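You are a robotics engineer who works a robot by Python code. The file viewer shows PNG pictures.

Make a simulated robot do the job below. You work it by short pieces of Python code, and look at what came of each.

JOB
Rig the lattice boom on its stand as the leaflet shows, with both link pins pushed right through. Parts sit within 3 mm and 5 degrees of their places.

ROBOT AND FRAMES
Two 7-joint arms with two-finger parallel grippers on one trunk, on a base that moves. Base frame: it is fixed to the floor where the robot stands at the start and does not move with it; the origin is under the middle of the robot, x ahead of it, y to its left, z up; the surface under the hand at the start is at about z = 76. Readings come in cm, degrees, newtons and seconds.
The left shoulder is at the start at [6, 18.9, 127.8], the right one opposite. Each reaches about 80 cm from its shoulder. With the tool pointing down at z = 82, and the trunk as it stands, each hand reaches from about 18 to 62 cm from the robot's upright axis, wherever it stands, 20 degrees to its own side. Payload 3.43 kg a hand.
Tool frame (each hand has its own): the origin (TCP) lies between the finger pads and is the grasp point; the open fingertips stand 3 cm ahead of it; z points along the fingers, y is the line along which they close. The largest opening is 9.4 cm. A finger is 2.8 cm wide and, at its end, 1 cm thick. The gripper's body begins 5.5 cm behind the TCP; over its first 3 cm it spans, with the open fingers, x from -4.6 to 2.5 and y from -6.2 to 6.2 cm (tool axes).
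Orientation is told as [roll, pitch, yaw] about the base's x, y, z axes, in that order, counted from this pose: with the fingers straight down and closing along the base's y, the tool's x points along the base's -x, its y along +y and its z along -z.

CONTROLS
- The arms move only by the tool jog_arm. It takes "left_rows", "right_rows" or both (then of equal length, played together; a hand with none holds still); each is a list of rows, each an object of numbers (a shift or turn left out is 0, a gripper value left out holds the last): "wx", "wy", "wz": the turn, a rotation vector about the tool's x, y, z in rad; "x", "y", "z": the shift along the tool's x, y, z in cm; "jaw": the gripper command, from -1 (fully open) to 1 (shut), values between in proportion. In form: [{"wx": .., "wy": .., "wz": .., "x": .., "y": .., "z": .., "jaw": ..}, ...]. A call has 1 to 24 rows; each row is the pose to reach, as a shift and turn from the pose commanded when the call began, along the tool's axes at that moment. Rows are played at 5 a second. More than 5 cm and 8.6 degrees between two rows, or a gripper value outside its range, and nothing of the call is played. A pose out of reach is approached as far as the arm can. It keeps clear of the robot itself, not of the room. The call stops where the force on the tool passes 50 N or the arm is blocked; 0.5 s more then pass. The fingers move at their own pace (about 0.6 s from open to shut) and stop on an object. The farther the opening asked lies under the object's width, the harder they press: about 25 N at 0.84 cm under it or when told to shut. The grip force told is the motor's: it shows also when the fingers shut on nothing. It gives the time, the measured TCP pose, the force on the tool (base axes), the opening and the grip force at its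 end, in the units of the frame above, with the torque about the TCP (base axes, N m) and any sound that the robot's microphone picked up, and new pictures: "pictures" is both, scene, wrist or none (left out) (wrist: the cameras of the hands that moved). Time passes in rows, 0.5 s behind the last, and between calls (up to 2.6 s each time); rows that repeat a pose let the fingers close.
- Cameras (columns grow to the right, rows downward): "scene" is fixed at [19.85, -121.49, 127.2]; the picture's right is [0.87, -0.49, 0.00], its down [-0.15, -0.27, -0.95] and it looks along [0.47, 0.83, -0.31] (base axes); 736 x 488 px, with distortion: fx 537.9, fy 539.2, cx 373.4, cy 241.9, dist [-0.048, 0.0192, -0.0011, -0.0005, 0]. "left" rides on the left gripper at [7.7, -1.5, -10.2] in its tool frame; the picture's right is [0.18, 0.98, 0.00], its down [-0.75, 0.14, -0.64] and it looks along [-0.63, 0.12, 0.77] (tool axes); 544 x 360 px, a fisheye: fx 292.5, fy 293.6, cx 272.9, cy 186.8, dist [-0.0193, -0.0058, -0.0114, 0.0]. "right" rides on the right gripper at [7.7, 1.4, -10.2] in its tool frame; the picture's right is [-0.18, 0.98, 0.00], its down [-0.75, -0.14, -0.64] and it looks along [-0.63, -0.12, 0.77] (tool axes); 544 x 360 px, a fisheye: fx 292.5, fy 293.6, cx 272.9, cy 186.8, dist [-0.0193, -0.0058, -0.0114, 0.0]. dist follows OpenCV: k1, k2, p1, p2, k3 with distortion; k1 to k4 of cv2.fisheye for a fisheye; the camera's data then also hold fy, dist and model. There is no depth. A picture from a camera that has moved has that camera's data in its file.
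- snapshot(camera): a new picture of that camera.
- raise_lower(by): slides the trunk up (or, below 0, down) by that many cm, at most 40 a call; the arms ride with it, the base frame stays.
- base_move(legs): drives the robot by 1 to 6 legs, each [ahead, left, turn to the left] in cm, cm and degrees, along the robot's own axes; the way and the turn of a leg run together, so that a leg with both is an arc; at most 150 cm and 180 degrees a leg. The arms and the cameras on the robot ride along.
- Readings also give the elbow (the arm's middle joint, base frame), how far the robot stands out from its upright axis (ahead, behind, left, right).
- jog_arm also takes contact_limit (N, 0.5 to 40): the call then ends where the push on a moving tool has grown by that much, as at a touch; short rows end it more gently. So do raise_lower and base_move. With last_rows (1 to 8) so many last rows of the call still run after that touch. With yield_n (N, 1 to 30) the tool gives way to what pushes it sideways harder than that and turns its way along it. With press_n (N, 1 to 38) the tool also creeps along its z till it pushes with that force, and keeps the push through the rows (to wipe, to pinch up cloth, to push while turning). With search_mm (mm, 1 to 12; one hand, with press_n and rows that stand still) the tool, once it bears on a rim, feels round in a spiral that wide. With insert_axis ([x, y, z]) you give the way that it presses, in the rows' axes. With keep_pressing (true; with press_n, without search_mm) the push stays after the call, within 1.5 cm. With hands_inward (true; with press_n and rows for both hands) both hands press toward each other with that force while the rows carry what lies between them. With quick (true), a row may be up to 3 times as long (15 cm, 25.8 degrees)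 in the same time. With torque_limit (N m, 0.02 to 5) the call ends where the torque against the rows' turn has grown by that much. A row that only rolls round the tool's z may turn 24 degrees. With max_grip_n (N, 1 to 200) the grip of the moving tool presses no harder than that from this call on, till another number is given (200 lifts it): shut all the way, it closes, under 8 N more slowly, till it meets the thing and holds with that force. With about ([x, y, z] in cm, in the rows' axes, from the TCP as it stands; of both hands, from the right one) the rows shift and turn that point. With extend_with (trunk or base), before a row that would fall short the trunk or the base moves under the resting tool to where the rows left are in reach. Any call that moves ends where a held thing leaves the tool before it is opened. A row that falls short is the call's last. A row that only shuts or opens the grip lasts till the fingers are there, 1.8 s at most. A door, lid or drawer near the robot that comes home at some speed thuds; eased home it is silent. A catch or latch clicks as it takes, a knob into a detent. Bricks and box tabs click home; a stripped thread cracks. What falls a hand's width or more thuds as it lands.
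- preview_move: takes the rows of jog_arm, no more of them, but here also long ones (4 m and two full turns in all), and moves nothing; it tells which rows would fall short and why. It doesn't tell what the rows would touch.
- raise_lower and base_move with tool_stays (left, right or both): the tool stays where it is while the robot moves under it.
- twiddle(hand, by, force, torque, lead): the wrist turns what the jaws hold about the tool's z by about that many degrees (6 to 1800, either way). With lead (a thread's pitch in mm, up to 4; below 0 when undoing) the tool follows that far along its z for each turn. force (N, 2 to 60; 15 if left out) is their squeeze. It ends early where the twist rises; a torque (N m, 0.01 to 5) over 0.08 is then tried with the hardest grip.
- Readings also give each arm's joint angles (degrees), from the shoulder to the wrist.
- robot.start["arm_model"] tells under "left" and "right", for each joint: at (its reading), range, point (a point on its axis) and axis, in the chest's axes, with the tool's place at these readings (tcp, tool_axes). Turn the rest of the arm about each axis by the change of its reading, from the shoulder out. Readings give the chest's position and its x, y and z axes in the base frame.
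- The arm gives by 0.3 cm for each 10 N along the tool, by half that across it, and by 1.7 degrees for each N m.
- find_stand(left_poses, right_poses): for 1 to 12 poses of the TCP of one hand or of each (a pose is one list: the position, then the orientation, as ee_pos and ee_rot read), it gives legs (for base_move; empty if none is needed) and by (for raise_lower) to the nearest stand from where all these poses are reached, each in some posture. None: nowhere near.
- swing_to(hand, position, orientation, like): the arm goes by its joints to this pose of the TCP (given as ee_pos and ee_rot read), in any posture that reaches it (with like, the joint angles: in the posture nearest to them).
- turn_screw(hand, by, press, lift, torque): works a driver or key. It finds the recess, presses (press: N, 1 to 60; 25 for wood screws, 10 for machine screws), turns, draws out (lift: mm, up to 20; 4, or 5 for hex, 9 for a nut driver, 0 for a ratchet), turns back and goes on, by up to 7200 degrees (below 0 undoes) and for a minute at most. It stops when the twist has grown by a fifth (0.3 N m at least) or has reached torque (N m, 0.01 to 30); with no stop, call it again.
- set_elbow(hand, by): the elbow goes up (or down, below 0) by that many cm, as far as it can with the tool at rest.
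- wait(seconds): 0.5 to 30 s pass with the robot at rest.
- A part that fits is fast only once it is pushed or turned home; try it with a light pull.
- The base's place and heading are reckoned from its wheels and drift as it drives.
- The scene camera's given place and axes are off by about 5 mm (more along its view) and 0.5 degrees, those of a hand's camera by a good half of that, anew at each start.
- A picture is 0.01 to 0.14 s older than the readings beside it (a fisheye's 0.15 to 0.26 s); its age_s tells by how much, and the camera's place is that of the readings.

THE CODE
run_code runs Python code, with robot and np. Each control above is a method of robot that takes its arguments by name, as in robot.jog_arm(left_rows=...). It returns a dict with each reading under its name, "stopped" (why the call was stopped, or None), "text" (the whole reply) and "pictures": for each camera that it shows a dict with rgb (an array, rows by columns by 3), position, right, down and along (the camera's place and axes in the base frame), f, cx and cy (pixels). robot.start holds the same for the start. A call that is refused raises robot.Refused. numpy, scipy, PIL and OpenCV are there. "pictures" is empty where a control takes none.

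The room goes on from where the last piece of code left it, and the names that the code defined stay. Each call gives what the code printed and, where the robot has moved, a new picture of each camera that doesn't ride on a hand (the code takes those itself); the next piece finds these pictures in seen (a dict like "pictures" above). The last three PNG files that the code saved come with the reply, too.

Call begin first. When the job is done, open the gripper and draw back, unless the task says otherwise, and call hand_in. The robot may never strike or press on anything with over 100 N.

Request:
begin()

```text
The code runs in /workdir/runs/start0.
clock: 0.0
left_ee_pos: [30.33, 42.89, 114.47]
left_ee_rot: [-0.1, 0.0, 0.0]
left_contact_force: [0.0, 0.7, -0.2]
left_wrist_torque: [0.03, -0.01, 0.02]
left_opening: 9.39
left_grip_force: 0.0
left_joint angles: [44.8, 7.4, 30.0, 104.0, 0.0, 38.6, -44.8]
left_elbow: [16.08, 28.96, 153.95]
right_ee_pos: [34.86, 3.09, 105.82]
right_ee_rot: [-0.2, 0.1, 0.0]
right_contact_force: [0.4, -0.2, -0.7]
right_wrist_torque: [-0.01, -0.01, 0.03]
right_opening: 9.41
right_grip_force: 0.1
right_joint angles: [-37.1, 27.1, 22.7, 105.4, 0.0, 24.8, 37.1]
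right_elbow: [23.3, -6.0, 149.68]
trunk travel left (down, up): [-85.0, 14.0]
robot x, y, heading: [-0.24, 0.04, -0.1]
stands out: [40.3, 23.0, 49.2, 27.9]
chest position: [0.13, 0.17, 127.73]
chest axes: [[1.0, 0.0, -0.0011], [0.0, 1.0, -0.0013], [0.0011, 0.0013, 1.0]]
at 0 s; pictures: scene
```

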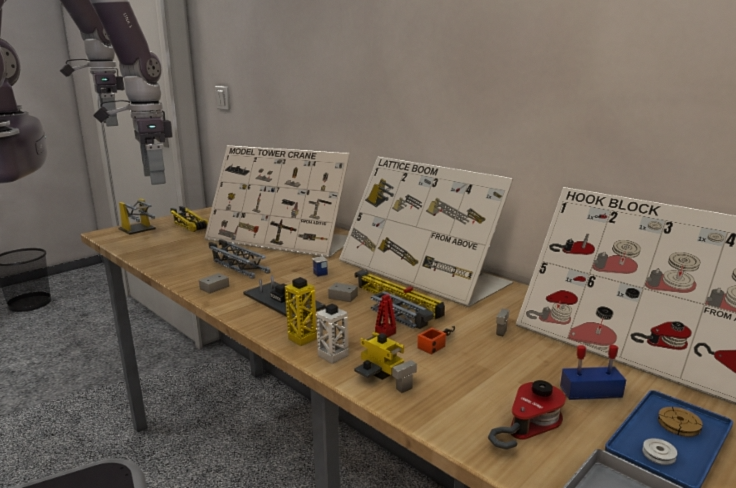

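```python
from PIL import Image
import json
print(robot.start.keys())
print(robot.start['arm_model'])
for c in ['scene','left','right']:
    r=robot.snapshot(camera=c)
    p=r['pictures'][c]
    print({k:v for k,v in p.items() if k!='rgb'})
    im=Image.fromarray(p['rgb']); im=im.resize((im.width*2,im.height*2),Image.LANCZOS); im.save(c+'.png')
print(r['text'])
```

```text
dict_keys(['stopped', 'text', 'clock', 'left_ee_pos', 'left_ee_rot', 'left_contact_force', 'left_wrist_torque', 'left_opening', 'left_grip_force', 'left_joint angles', 'left_elbow', 'right_ee_pos', 'right_ee_rot', 'right_contact_force', 'right_wrist_torque', 'right_opening', 'right_grip_force', 'right_joint angles', 'right_elbow', 'trunk travel left (down, up)', 'robot x, y, heading', 'stands out', 'chest position', 'chest axes', 'pictures', 'arm_model'])
{'left': {'at': [44.79, 7.36, 29.96, 104.03, -0.03, 38.65, -44.77], 'range': [[-129.0, 129.0], [-18.0, 155.0], [-26.0, 95.0], [2.0, 147.0], [-164.0, 164.0], [-115.0, 55.0], [-172.0, 172.0]], 'point': [[5.87, 18.73, -9.93], [5.86, 18.71, 0.07], [7.29, 20.13, 15.82], [16.07, 28.84, 26.37], [21.83, 34.56, 21.79], [30.0, 42.67, 7.44], [30.01, 42.69, 0.44]], 'axis': [[-0.0011, -0.0013, 1.0], [-0.7046, 0.7096, 0.0002], [-0.7046, 0.7096, 0.0002], [-0.7046, 0.7096, 0.0002], [-0.4441, -0.4412, 0.7798], [-0.7043, 0.7099, 0.0005], [-0.001, -0.0017, 1.0]], 'slides': [False, False, False, False, False, False, False], 'tcp': [30.02, 42.71, -13.06], 'tool_axes': [[-1.0, 0.0, -0.001], [0.0, 1.0, 0.0017], [0.001, 0.0017, -1.0]]}, 'right': {'at': [-37.1, 27.05, 22.69, 105.4, 0.03, 24.84, 37.07], 'range': [[-129.0, 129.0], [-18.0, 155.0], [-26.0, 95.0], [2.0, 147.0], [-164.0, 164.0], [-115.0, 55.0], [-172.0, 172.0]], 'point': [[5.87, -19.04, -9.98], [5.86, -19.05, 0.02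], [11.61, -14.71, 14.17], [23.05, -6.06, 21.81], [28.47, -1.96, 15.42], [34.65, 2.72, -1.25], [34.66, 2.73, -8.25]], 'axis': [[0.0011, 0.0013, -1.0], [-0.6032, 0.7976, 0.0004], [-0.6032, 0.7976, 0.0004], [-0.6032, 0.7976, 0.0004], [0.3362, 0.2547, -0.9067], [-0.6029, 0.7978, 0.0006], [0.0011, 0.0016, -1.0]], 'slides': [False, False, False, False, False, False, False], 'tcp': [34.68, 2.75, -21.75], 'tool_axes': [[-1.0, -0.0001, -0.0011], [-0.0001, 1.0, 0.0016], [0.0011, 0.0016, -1.0]]}}
{'position': array([  19.85, -121.49,  127.2 ]), 'right': array([ 0.8706, -0.492 ,  0.    ]), 'down': array([-0.1549, -0.2741, -0.9491]), 'along': array([ 0.467 ,  0.8263, -0.3149]), 'f': 537.9, 'cx': 373.4, 'cy': 241.9, 'fy': 539.2, 'dist': array([-0.048 ,  0.0192, -0.0011, -0.0005,  0.    ]), 'model': 'radial', 'age_s': 0.068}
{'position': array([ 22.4 ,  41.65, 124.65]), 'right': array([-1.836e-01,  9.830e-01, -1.000e-04]), 'down': array([0.7536, 0.1407, 0.642 ]), 'along': array([ 0.6311,  0.1177, -0.7667]), 'f': 292.5, 'cx': 272.9, 'cy': 186.8, 'fy': 293.6, 'dist': array([-0.0193, -0.0058, -0.0114,  0.    ]), 'model': 'fisheye', 'age_s': 0.223}
{'position': array([ 27.27,   4.41, 116.12]), 'right': array([1.837e-01, 9.829e-01, 2.000e-04]), 'down': array([ 0.7543, -0.1411,  0.6411]), 'along': array([ 0.6302, -0.1176, -0.7675]), 'f': 292.5, 'cx': 272.9, 'cy': 186.8, 'fy': 293.6, 'dist': array([-0.0193, -0.0058, -0.0114,  0.    ]), 'model': 'fisheye', 'age_s': 0.197}
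taken
at 0 s; pictures: scene.png, left.png, right.png
```

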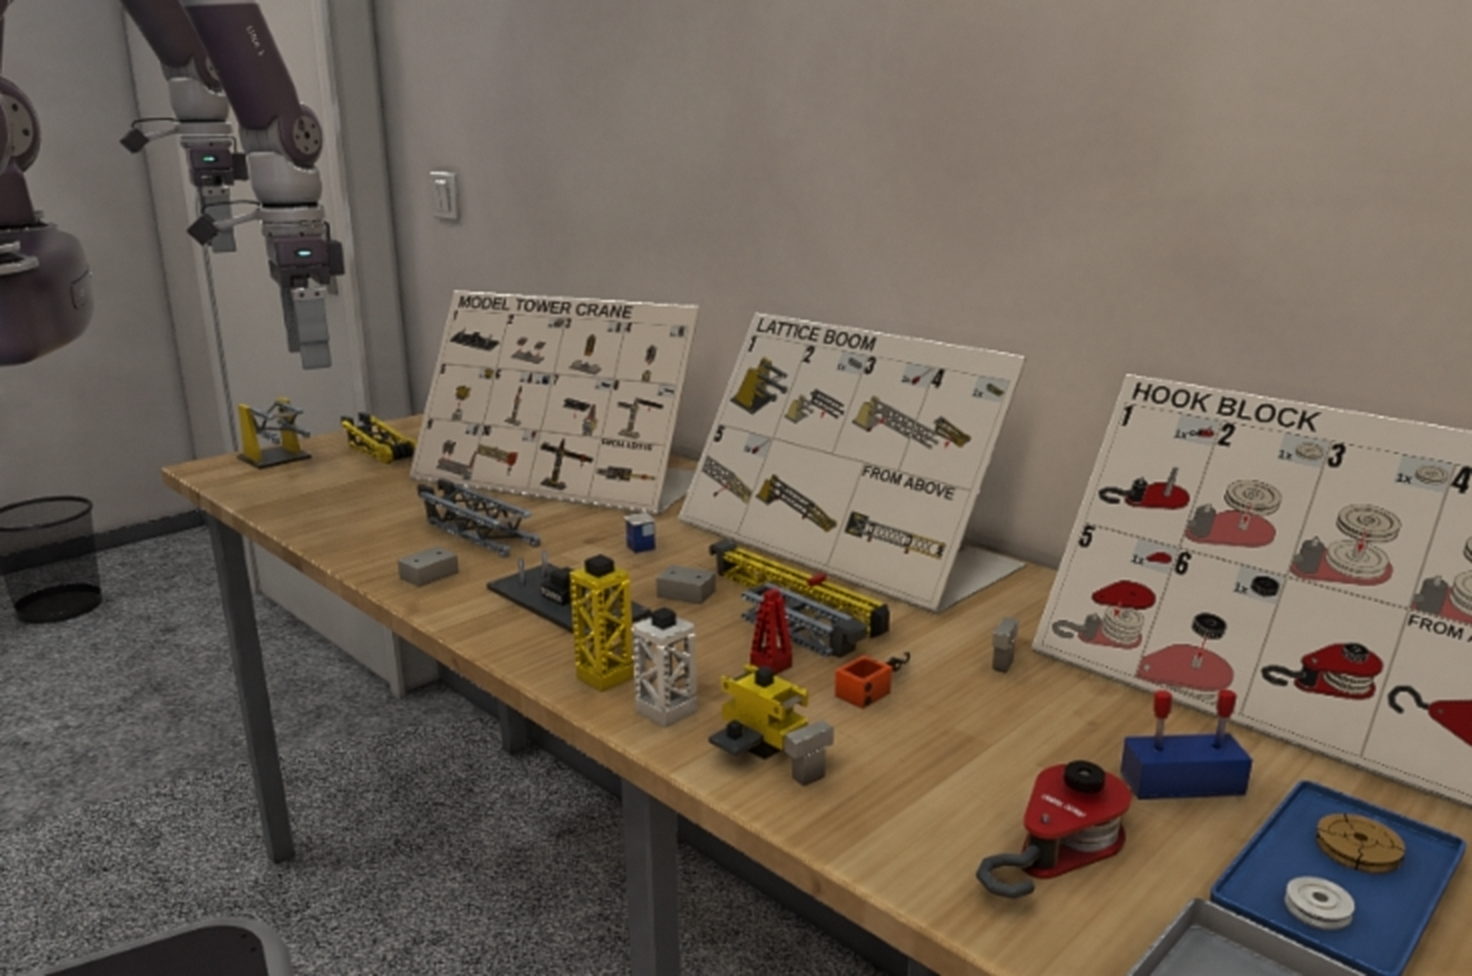

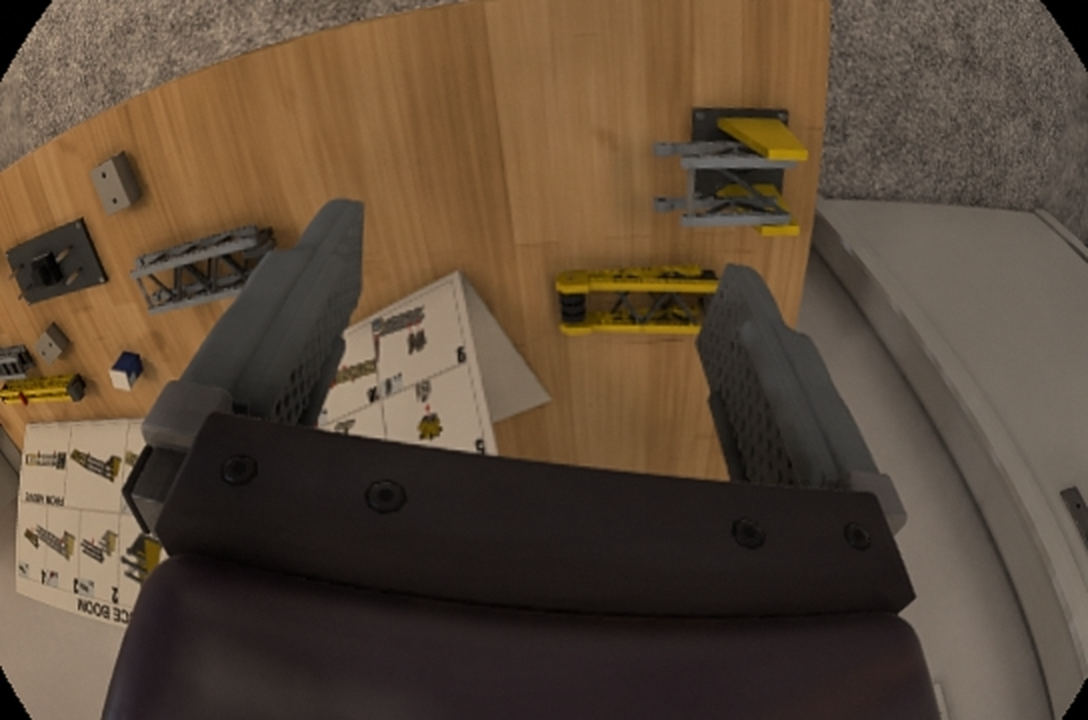

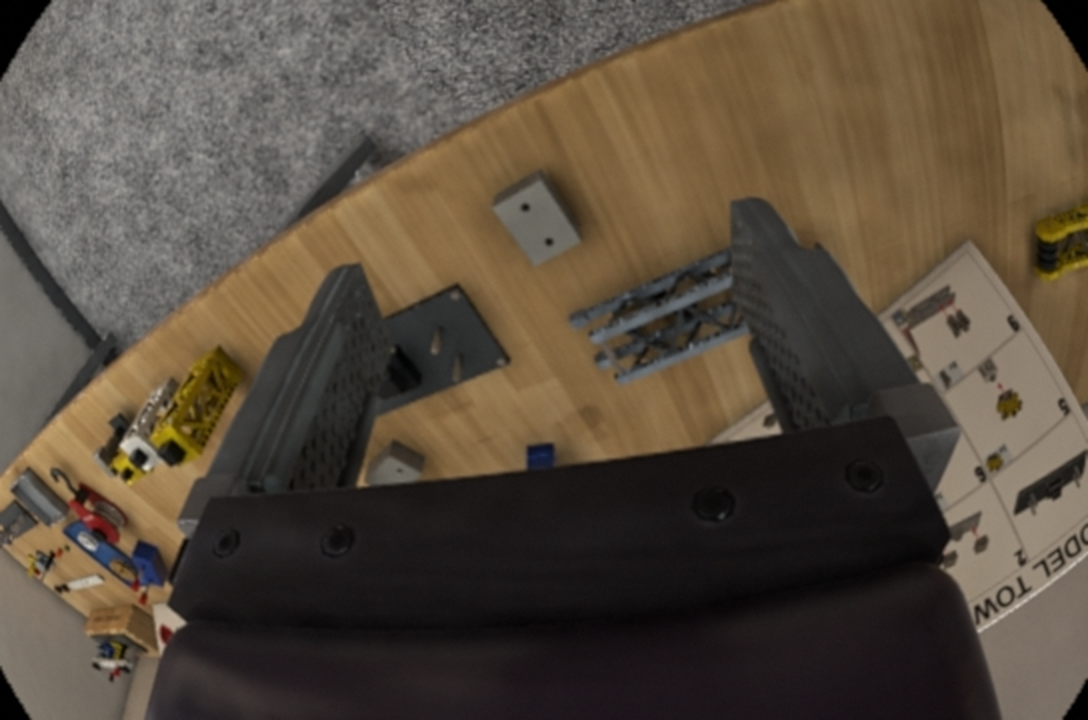

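```python
import cv2
from scipy.spatial.transform import Rotation as Rot
np.set_printoptions(precision=2,suppress=True,linewidth=160)
R0=np.array([[-1,0,0],[0,1,0],[0,0,-1.]])
def rpy2R(rpy): return Rot.from_euler('xyz',rpy,degrees=True).as_matrix()@R0
def R2rpy(R): return Rot.from_matrix(R@R0.T).as_euler('xyz',degrees=True)
def camR(p): return np.stack([p['right'],p['down'],p['along']],1)
def K(p): return np.array([[p['f'],0,p['cx']],[0,p['fy'],p['cy']],[0,0,1.]])
def ray(p,uv):
    uv=np.array(uv,float).reshape(-1,1,2)
    if p['model']=='fisheye':
        xd=(uv[:,0,0]-p['cx'])/p['f']; yd=(uv[:,0,1]-p['cy'])/p['fy']
        td=np.hypot(xd,yd); t=td.copy(); k=p['dist']
        for _ in range(20):
            f=t*(1+k[0]*t**2+k[1]*t**4+k[2]*t**6+k[3]*t**8)-td
            df=1+3*k[0]*t**2+5*k[1]*t**4+7*k[2]*t**6+9*k[3]*t**8
            t=t-f/df
        s=np.sin(t)/np.maximum(td,1e-9)
        d=np.stack([xd*s,yd*s,np.cos(t)],1)
    else:
        n=cv2.undistortPoints(uv,K(p),np.array(p['dist']))[:,0]
        d=np.c_[n,np.ones(len(n))]; d/=np.linalg.norm(d,axis=1)[:,None]
    return d@camR(p).T
def proj(p,X):
    X=np.array(X,float).reshape(-1,3); c=(X-p['position'])@camR(p)
    if p['model']=='fisheye':
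        r=np.hypot(c[:,0],c[:,1]); t=np.arctan2(r,c[:,2]); k=p['dist']
        td=t*(1+k[0]*t**2+k[1]*t**4+k[2]*t**6+k[3]*t**8)
        s=td/np.maximum(r,1e-9)
        uv=np.stack([c[:,0]*s*p['f']+p['cx'],c[:,1]*s*p['fy']+p['cy']],1)
        uv[t>1.25]=-1e3
        return uv
    return cv2.projectPoints(c,np.zeros(3),np.zeros(3),K(p),np.array(p['dist']))[0][:,0]
def onz(p,uv,z):
    d=ray(p,uv); t=(z-p['position'][2])/d[:,2]; return p['position']+d*t[:,None]
def tri(obs):
    A=np.zeros((3,3));b=np.zeros(3);L=[]
    for p,uv in obs:
        d=ray(p,uv)[0];M=np.eye(3)-np.outer(d,d);A+=M;b+=M@p['position'];L.append((M,p['position']))
    X=np.linalg.solve(A,b); return X,np.array([np.linalg.norm(M@(X-o)) for M,o in L])
def snap(c): return robot.snapshot(camera=c)['pictures'][c]
def save(p,name,s=2,box=None,flip=False):
    im=Image.fromarray(p['rgb'])
    if box: im=im.crop(box)
    im=im.resize((int(im.width*s),int(im.height*s)),Image.LANCZOS)
    if flip: im=im.rotate(180)
    im.save(name)
S0=snap('scene');L0=snap('left');Rr0=snap('right')
for n,uv in dict(stand=(137,229),tip=(190,228),grey=(240,268),leafL=(340,260),leafR=(468,305),pinblock=(594,398),pinblockL=(570,399),pinblockR=(624,396),edge1=(82,235),edge2=(500,480),hook=(530,430)).items(): print(n,onz(S0,uv,76))
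save(S0,'a.png',6,(330,140,530,320))
save(S0,'b.png',8,(100,180,280,290))
```

```text
stand [[34.74 62.63 76.  ]]
tip [[50.3  55.14 76.  ]]
grey [[54.31 11.15 76.  ]]
leafL [[80.05  3.66 76.  ]]
leafR [[ 92.19 -36.53  76.  ]]
pinblock [[ 87.43 -74.76  76.  ]]
pinblockL [[ 83.83 -72.96  76.  ]]
pinblockR [[ 92.14 -76.89  76.  ]]
edge1 [[18.44 64.35 76.  ]]
edge2 [[ 61.76 -80.89  76.  ]]
hook [[ 72.54 -75.4   76.  ]]
at 0 s; pictures: a.png, b.png
```

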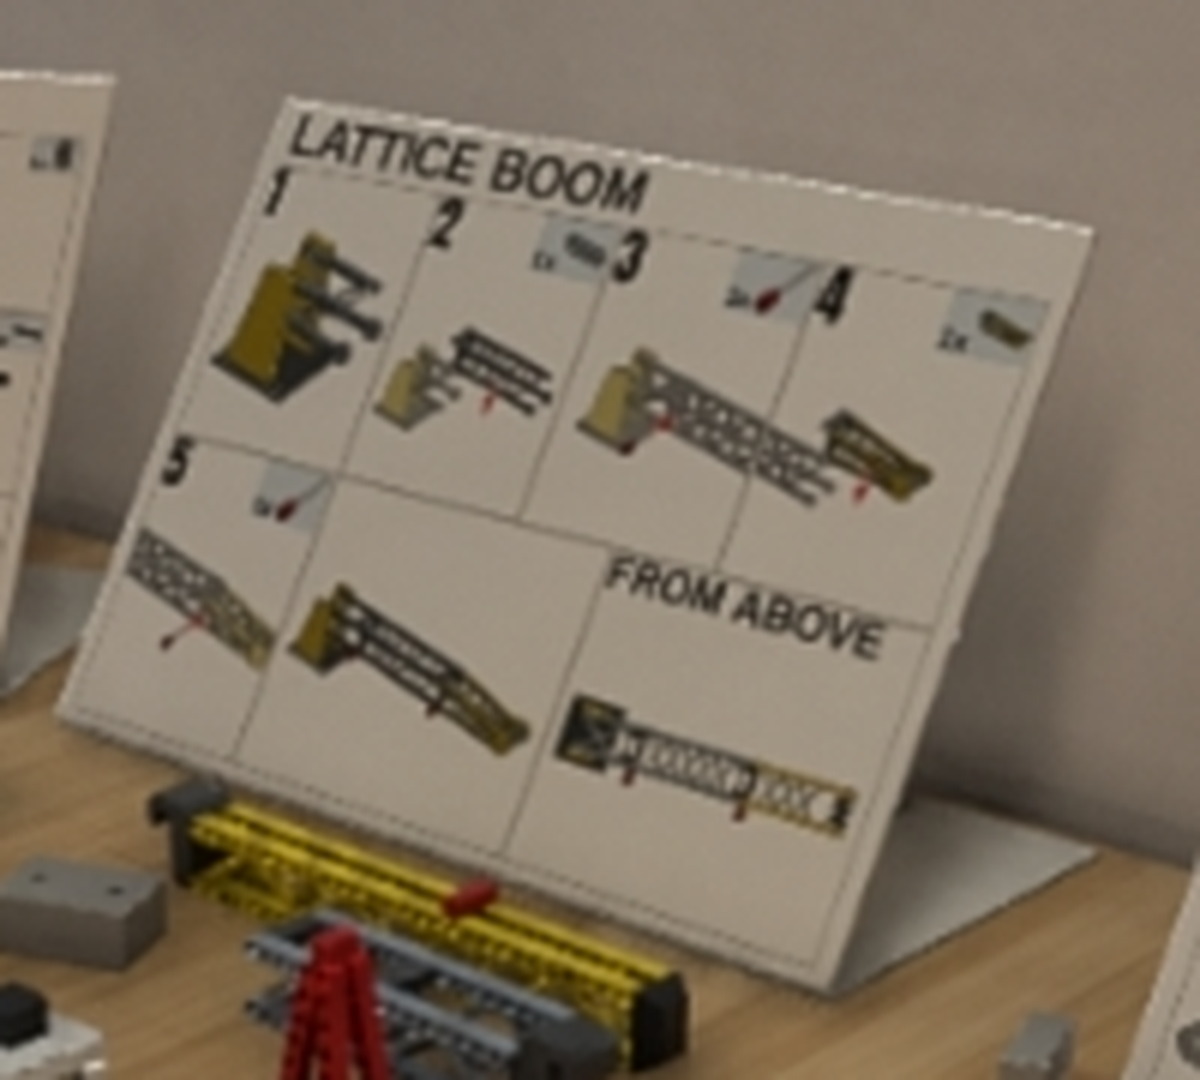

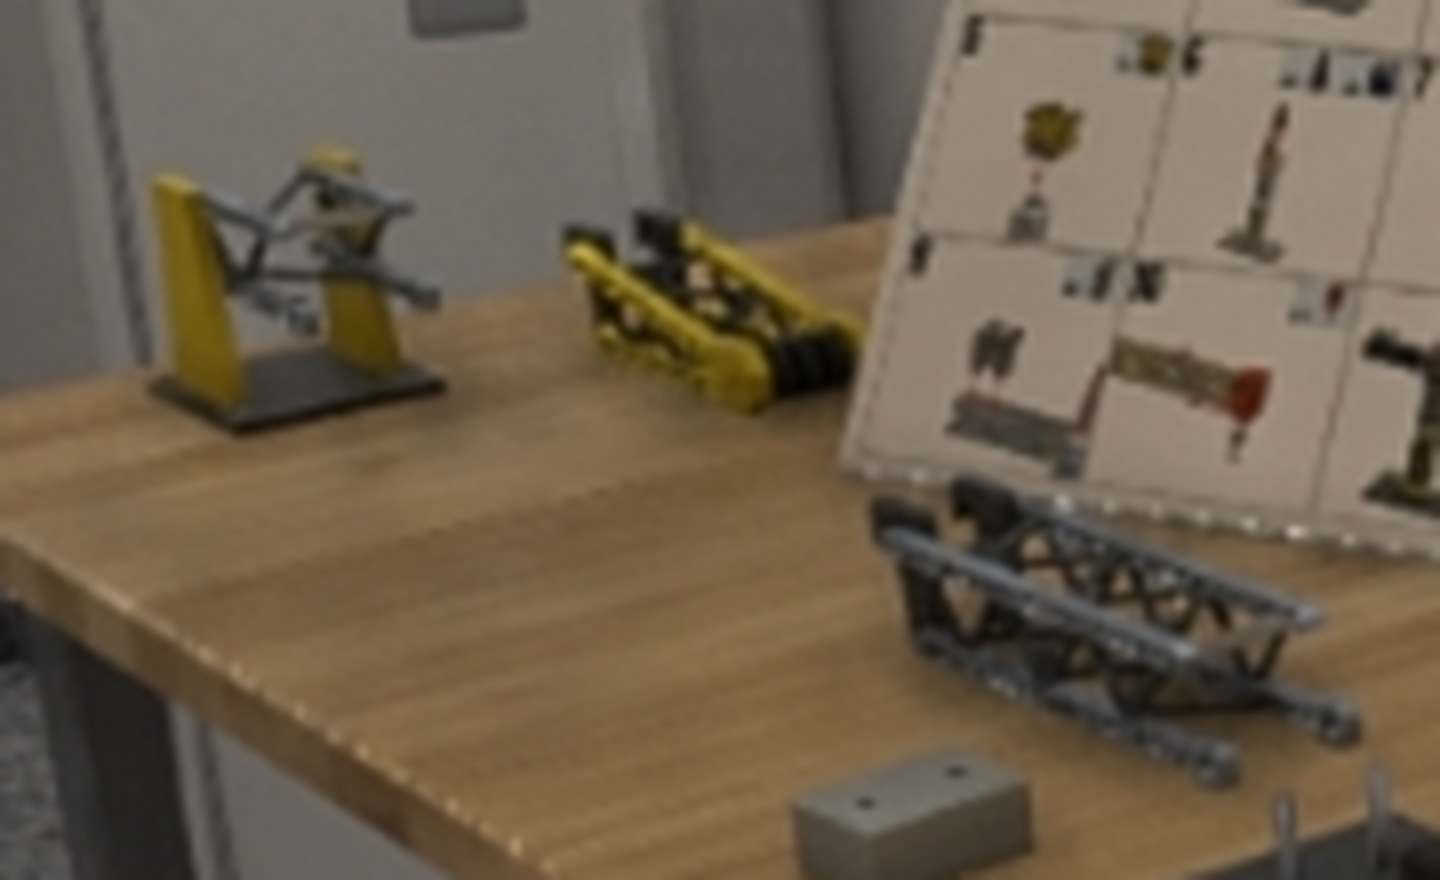

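```python
from PIL import ImageDraw
def render(p,O,ex,ey,W,H,ppc,interp=cv2.INTER_CUBIC):
    # plane picture: pixel (u,v) -> O+ex*u/ppc+ey*v/ppc
    u,v=np.meshgrid(np.arange(W),np.arange(H))
    X=np.array(O,float)+u.reshape(-1,1)/ppc*np.array(ex,float)+v.reshape(-1,1)/ppc*np.array(ey,float)
    uv=proj(p,X).reshape(H,W,2).astype(np.float32)
    return cv2.remap(p['rgb'],uv[...,0],uv[...,1],interp)
def top(p,x0,x1,y0,y1,z=76,ppc=10,grid=10,name=None):
    W=int((y1-y0)*ppc);H=int((x1-x0)*ppc)
    im=Image.fromarray(render(p,[x1,y1,z],[0,-1,0],[-1,0,0],W,H,ppc))
    d=ImageDraw.Draw(im,'RGBA')
    if grid:
        for x in np.arange(np.ceil(x0/grid)*grid,x1,grid):
            v=(x1-x)*ppc; d.line([(0,v),(W,v)],fill=(0,255,255,70)); d.text((2,v),'%g'%x,fill=(0,255,255))
        for y in np.arange(np.ceil(y0/grid)*grid,y1,grid):
            u=(y1-y)*ppc; d.line([(u,0),(u,H)],fill=(0,255,255,70)); d.text((u+2,2),'%g'%y,fill=(0,255,255))
    if name: im.save(name)
    return im
top(L0,0,100,-40,90,name='a.png'); top(Rr0,0,110,-100,60,ppc=8,name='b.png'); top(S0,0,120,-110,90,ppc=7,name='c.png')
```

```text
at 0 s; pictures: a.png, b.png, c.png
```

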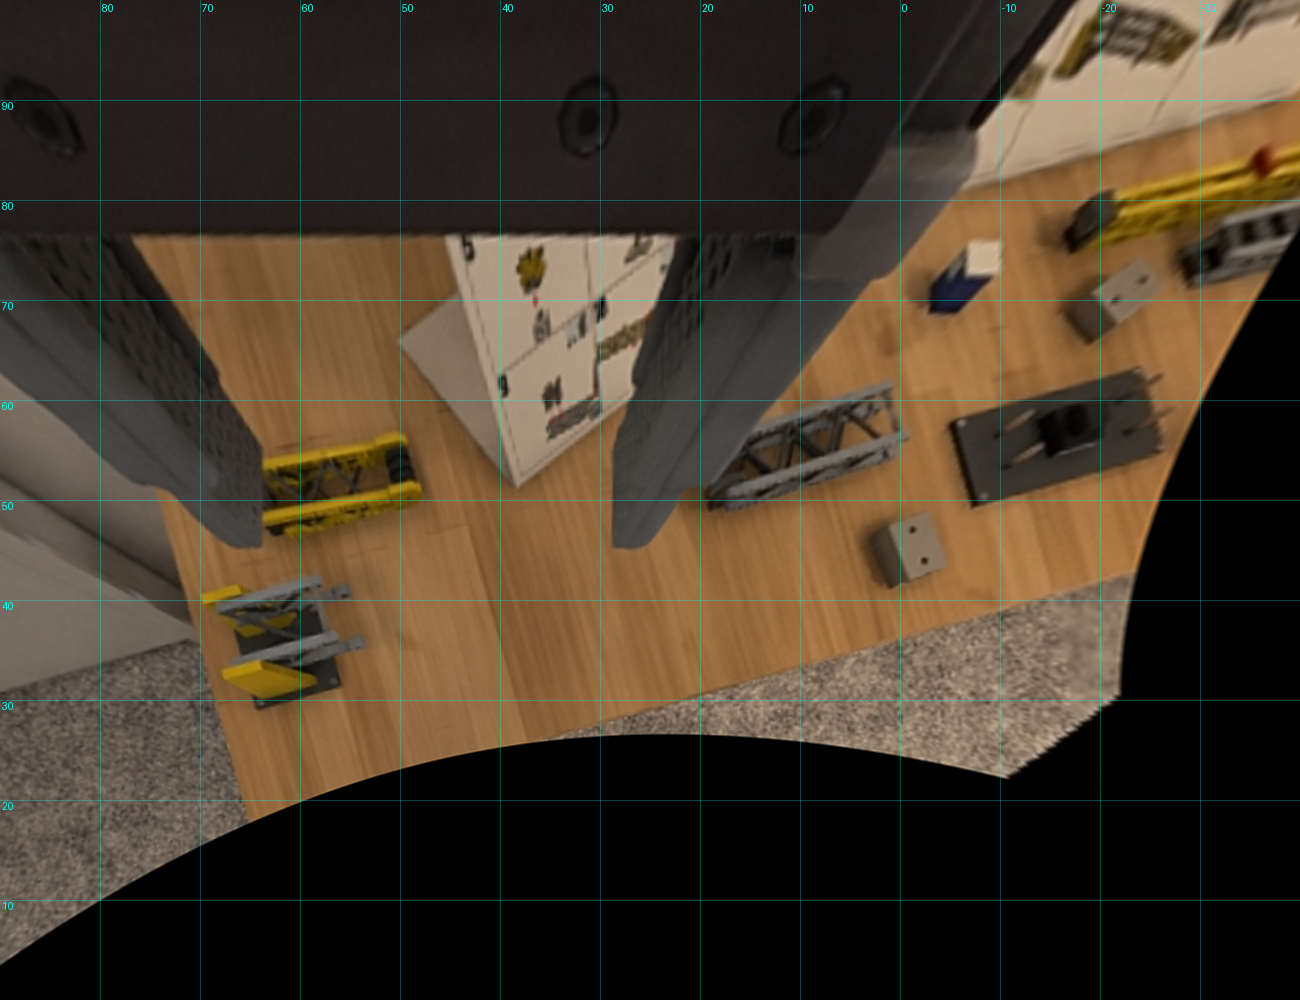

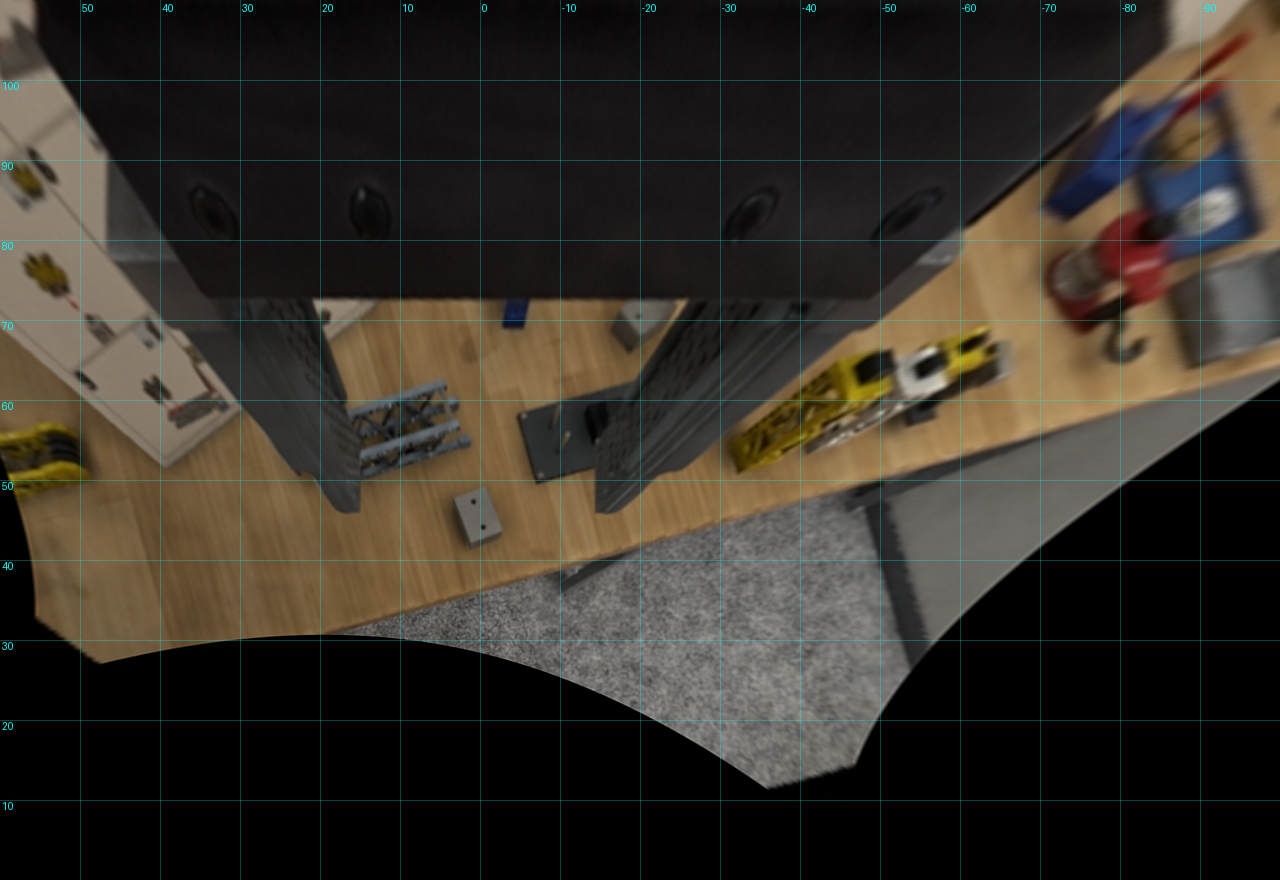

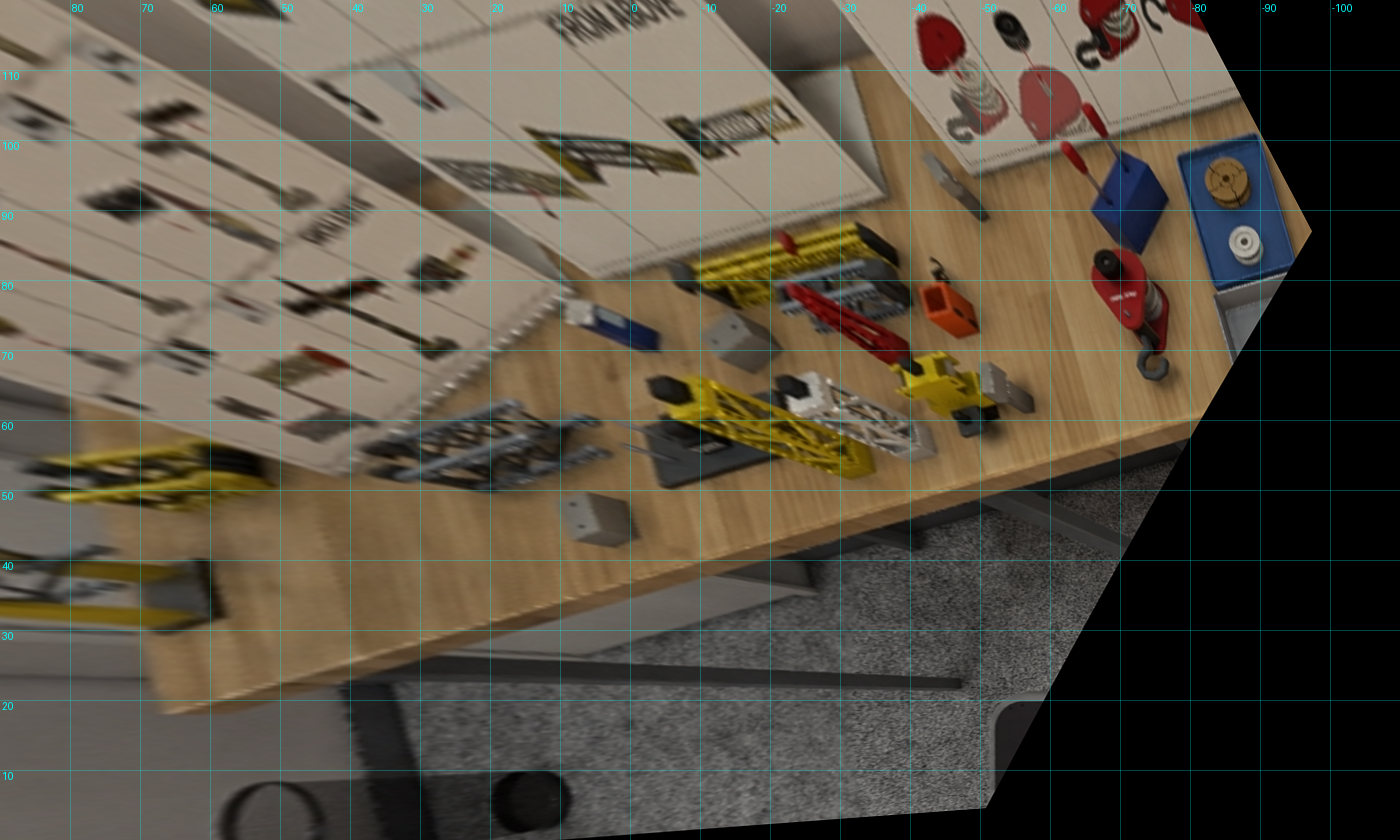

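```python
import time
TH=16.2
RT=Rot.from_euler('z',TH,degrees=True).as_matrix()
def T2B(p): return RT@np.array(p,float)
def B2T(p): return np.array(p,float)@RT
ST={'r':robot.start}
def upd(r):
    if 'left_ee_pos' in r: ST['r']=r
    return r
def pose(h,r=None):
    r=r or ST['r']; return np.array(r[h+'_ee_pos'],float),rpy2R(r[h+'_ee_rot'])
def brief(h,r=None):
    r=r or ST['r']; p,R=pose(h,r)
    print(h,'T',B2T(p),'rpyT',R2rpy(RT.T@R),'F',B2T(r[h+'_contact_force']),'M',B2T(r[h+'_wrist_torque']),'open',r[h+'_opening'],'grip',r[h+'_grip_force'],'q',r[h+'_joint angles'],'stop',r['stopped'])
def ori(yaw=0,pitch=0,roll=0):
    # table frame; pitch>0: fingers point forward; roll: about tool z
    return RT@Rot.from_euler('z',yaw,degrees=True).as_matrix()@Rot.from_euler('y',-pitch,degrees=True).as_matrix()@R0@Rot.from_euler('z',roll,degrees=True).as_matrix()
def mkrows(p0,R0_,p1,R1,step=3.0,astep=7.0,n=None,jaw=None):
    dp=R0_.T@(p1-p0); dr=Rot.from_matrix(R0_.T@R1).as_rotvec()
    if n is None: n=max(1,int(np.ceil(max(np.linalg.norm(dp)/step,np.degrees(np.linalg.norm(dr))/astep))))
    rows=[]
    for i in range(1,n+1):
        s=i/n; row=dict(x=dp[0]*s,y=dp[1]*s,z=dp[2]*s,wx=dr[0]*s,wy=dr[1]*s,wz=dr[2]*s)
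        row={k:float(v) for k,v in row.items()}
        if jaw is not None: row['jaw']=float(jaw)
        rows.append(row)
    return rows
def move(h,pT=None,R=None,step=3.0,astep=7.0,jaw=None,quiet=False,**kw):
    while True:
        p0,Rc=pose(h); p1=p0 if pT is None else T2B(pT); R1=Rc if R is None else R
        rows=mkrows(p0,Rc,p1,R1,step,astep,jaw=jaw)
        more=len(rows)>24
        r=upd(robot.jog_arm(**{h+'_rows':rows[:24]},**kw))
        if r['stopped'] or not more: break
    if not quiet: brief(h)
    return r
def prev(h,pT,R):
    p0,Rc=pose(h); rows=mkrows(p0,Rc,T2B(pT),R,n=8)
    r=robot.preview_move(**{h+'_rows':rows}); print(r['text']); return r
def basepose():
    x,y,h=ST['r']['robot x, y, heading']; t=B2T([x,y,0]); return np.array([t[0],t[1],h-TH])
def drive(u,v,hd=0,**kw):
    b=basepose(); a=np.radians(b[2]); du,dv=u-b[0],v-b[1]
    legs=[]
    if abs(hd-b[2])>0.5:
        legs.append([0,0,float(hd-b[2])]); a=np.radians(hd)
    legs.append([float(du*np.cos(a)+dv*np.sin(a)),float(-du*np.sin(a)+dv*np.cos(a)),0])
    r=upd(robot.base_move(legs=legs,**kw)); print('base',basepose(),r['stopped']); return r
r=drive(0,-50); print(r['text'])
brief('left');brief('right')
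```

```text
base [  0.13 -49.77  -0.2 ] None
clock: 4.0
left_ee_pos: [30.87, 1.92, 114.42]
left_ee_rot: [-0.3, 0.1, 16.1]
left_contact_force: [0.4, 0.4, -0.2]
left_wrist_torque: [0.03, 0.02, 0.02]
left_opening: 9.39
left_grip_force: 0.1
left_joint angles: [44.9, 7.5, 29.9, 103.9, 0.0, 38.8, -44.9]
left_elbow: [21.38, -15.43, 153.97]
right_ee_pos: [46.5, -35.22, 105.9]
right_ee_rot: [-0.1, 0.1, 16.1]
right_contact_force: [0.5, -0.3, 0.0]
right_wrist_torque: [0.0, 0.04, -0.01]
right_opening: 9.41
right_grip_force: 0.2
right_joint angles: [-37.1, 27.1, 22.6, 105.3, 0.0, 25.0, 37.1]
right_elbow: [38.06, -47.05, 149.63]
trunk travel left (down, up): [-85.0, 14.0]
robot x, y, heading: [14.01, -47.76, 16.0]
stands out: [40.4, 26.3, 49.4, 27.7]
chest position: [13.89, -47.45, 127.82]
chest axes: [[0.9608, 0.2772, -0.001], [-0.2773, 0.9608, -0.0027], [0.0002, 0.0029, 1.0]]
left T [ 30.18  -6.77 114.42] rpyT [-0.3  0.1 -0.1] F [ 0.5   0.27 -0.2 ] M [0.03 0.01 0.02] open 9.39 grip 0.1 q [44.9, 7.5, 29.9, 103.9, 0.0, 38.8, -44.9] stop None
right T [ 34.83 -46.79 105.9 ] rpyT [-0.1  0.1 -0.1] F [ 0.4  -0.43  0.  ] M [ 0.01  0.04 -0.01] open 9.41 grip 0.2 q [-37.1, 27.1, 22.6, 105.3, 0.0, 25.0, 37.1] stop None
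at 4 s; pictures: scene
```

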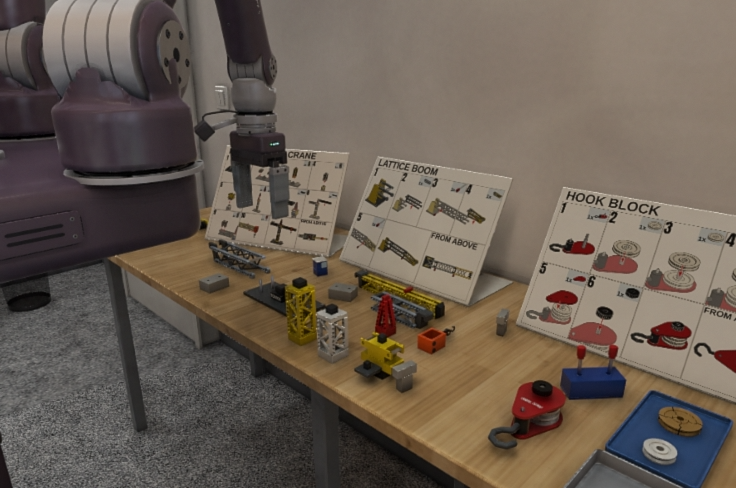

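```python
move('right',[28,-85,116],ori())
prev('left',[62,-36,104],ori(0,42))
move('left',[45,-20,114],ori(0,20))
move('left',[62,-36,104],ori(0,42))
P=snap('left'); LF=[P]; save(P,'a.png',2.5,flip=True)
```

```text
right T [ 27.98 -85.35 116.01] rpyT [ 0.2 -0.1 -0. ] F [-0.03 -0.1   0.1 ] M [ 0.02  0.02 -0.01] open 9.41 grip 0.0 q [37.2, 2.0, 19.5, 124.6, 0.4, 34.0, -37.5] stop None
every row is in reach
left T [ 44.99 -19.74 114.07] rpyT [  0.1 -20.   -0. ] F [-0.23  0.28  0.6 ] M [ 0.01 -0.02  0.01] open 9.39 grip 0.1 q [19.6, 6.7, 34.7, 102.5, 21.3, 18.2, -38.6] stop None
left T [ 61.93 -36.3  104.04] rpyT [  0.3 -41.5  -0.1] F [ 0.7   0.63 -0.9 ] M [ 0.02  0.03 -0.01] open 9.39 grip 0.1 q [-7.1, 28.8, 58.3, 56.3, 46.2, -6.9, -40.7] stop None
at 12 s; pictures: scene, a.png
```

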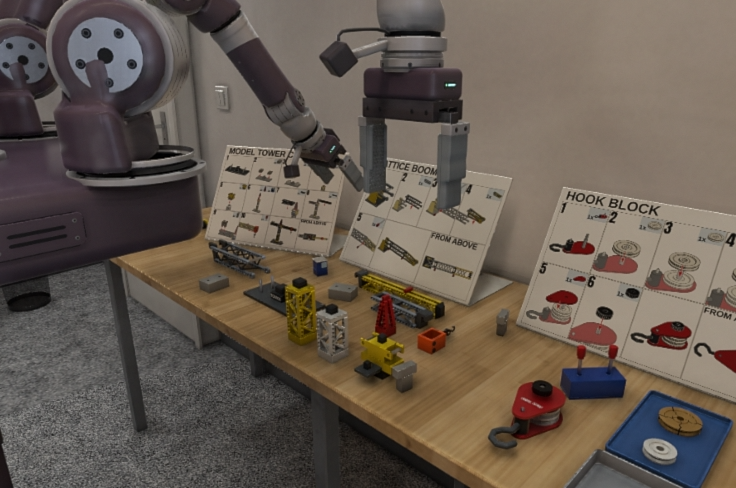

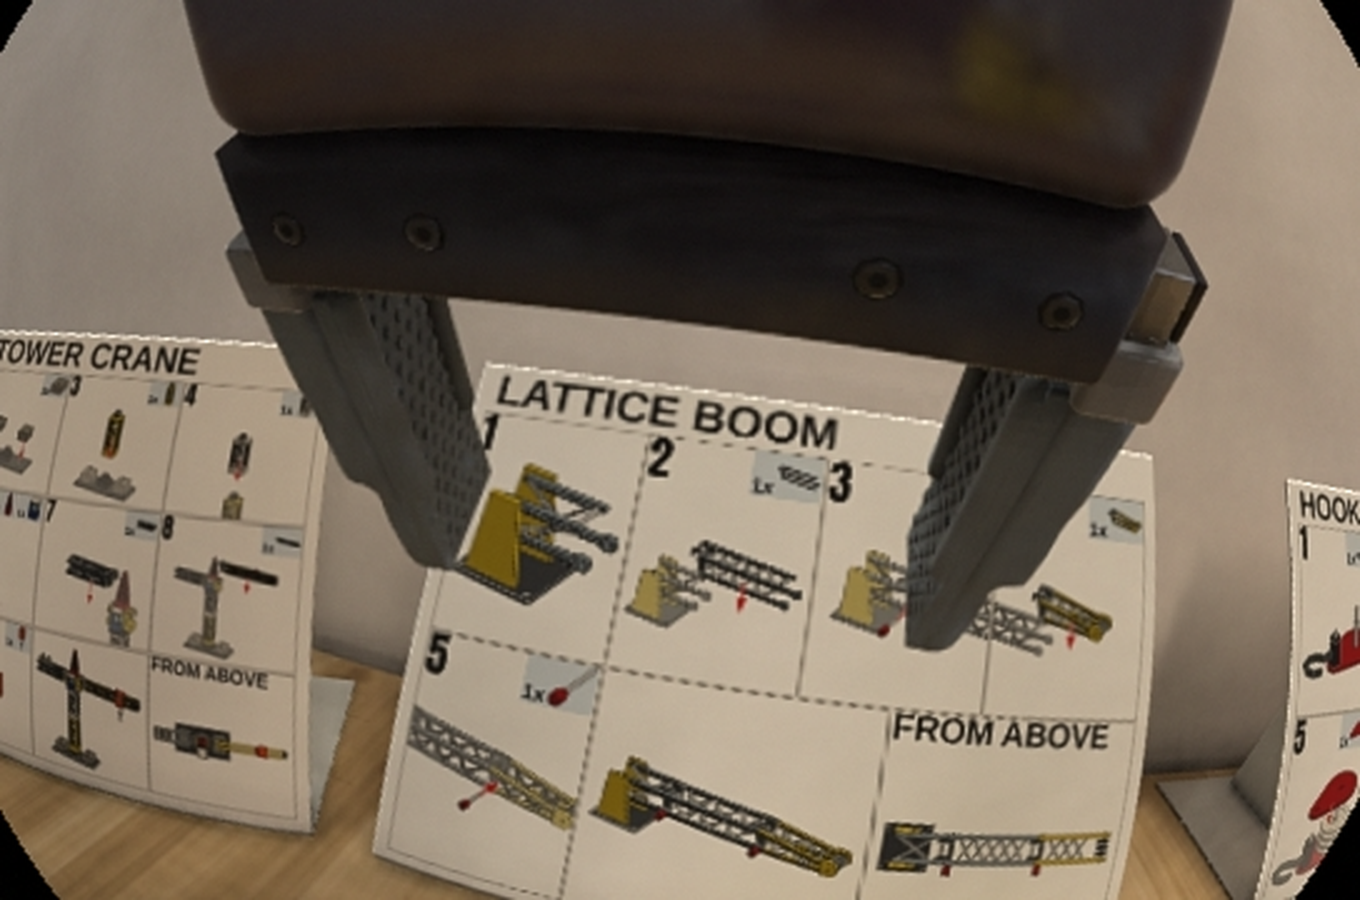

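```python
prev('left',[74,-38,99],ori(0,45))
move('left',[74,-38,99],ori(0,45))
P=snap('left'); LF.append(P); save(P,'a.png',4,box=(60,0,460,220),flip=True)
move('left',[72,-42,94],ori(0,32))
P=snap('left'); LF.append(P); save(P,'b.png',4,box=(60,0,460,220),flip=True)
```

```text
every row is in reach
left T [ 74.06 -37.69  99.  ] rpyT [ -0.1 -45.6  -0.1] F [0.28 0.96 0.1 ] M [ 0.   -0.03  0.01] open 9.39 grip 0.1 q [-7.0, 86.0, -11.7, 60.4, 89.0, -4.9, -84.1] stop None
left T [ 72.14 -42.06  94.39] rpyT [  0.  -32.9  -0.1] F [ 0.74 -1.05 -0.2 ] M [-0.03  0.01 -0.01] open 9.39 grip 0.1 q [-11.2, 96.9, -13.7, 43.0, 163.6, -22.2, -155.2] stop None
at 16 s; pictures: scene, a.png, b.png
```

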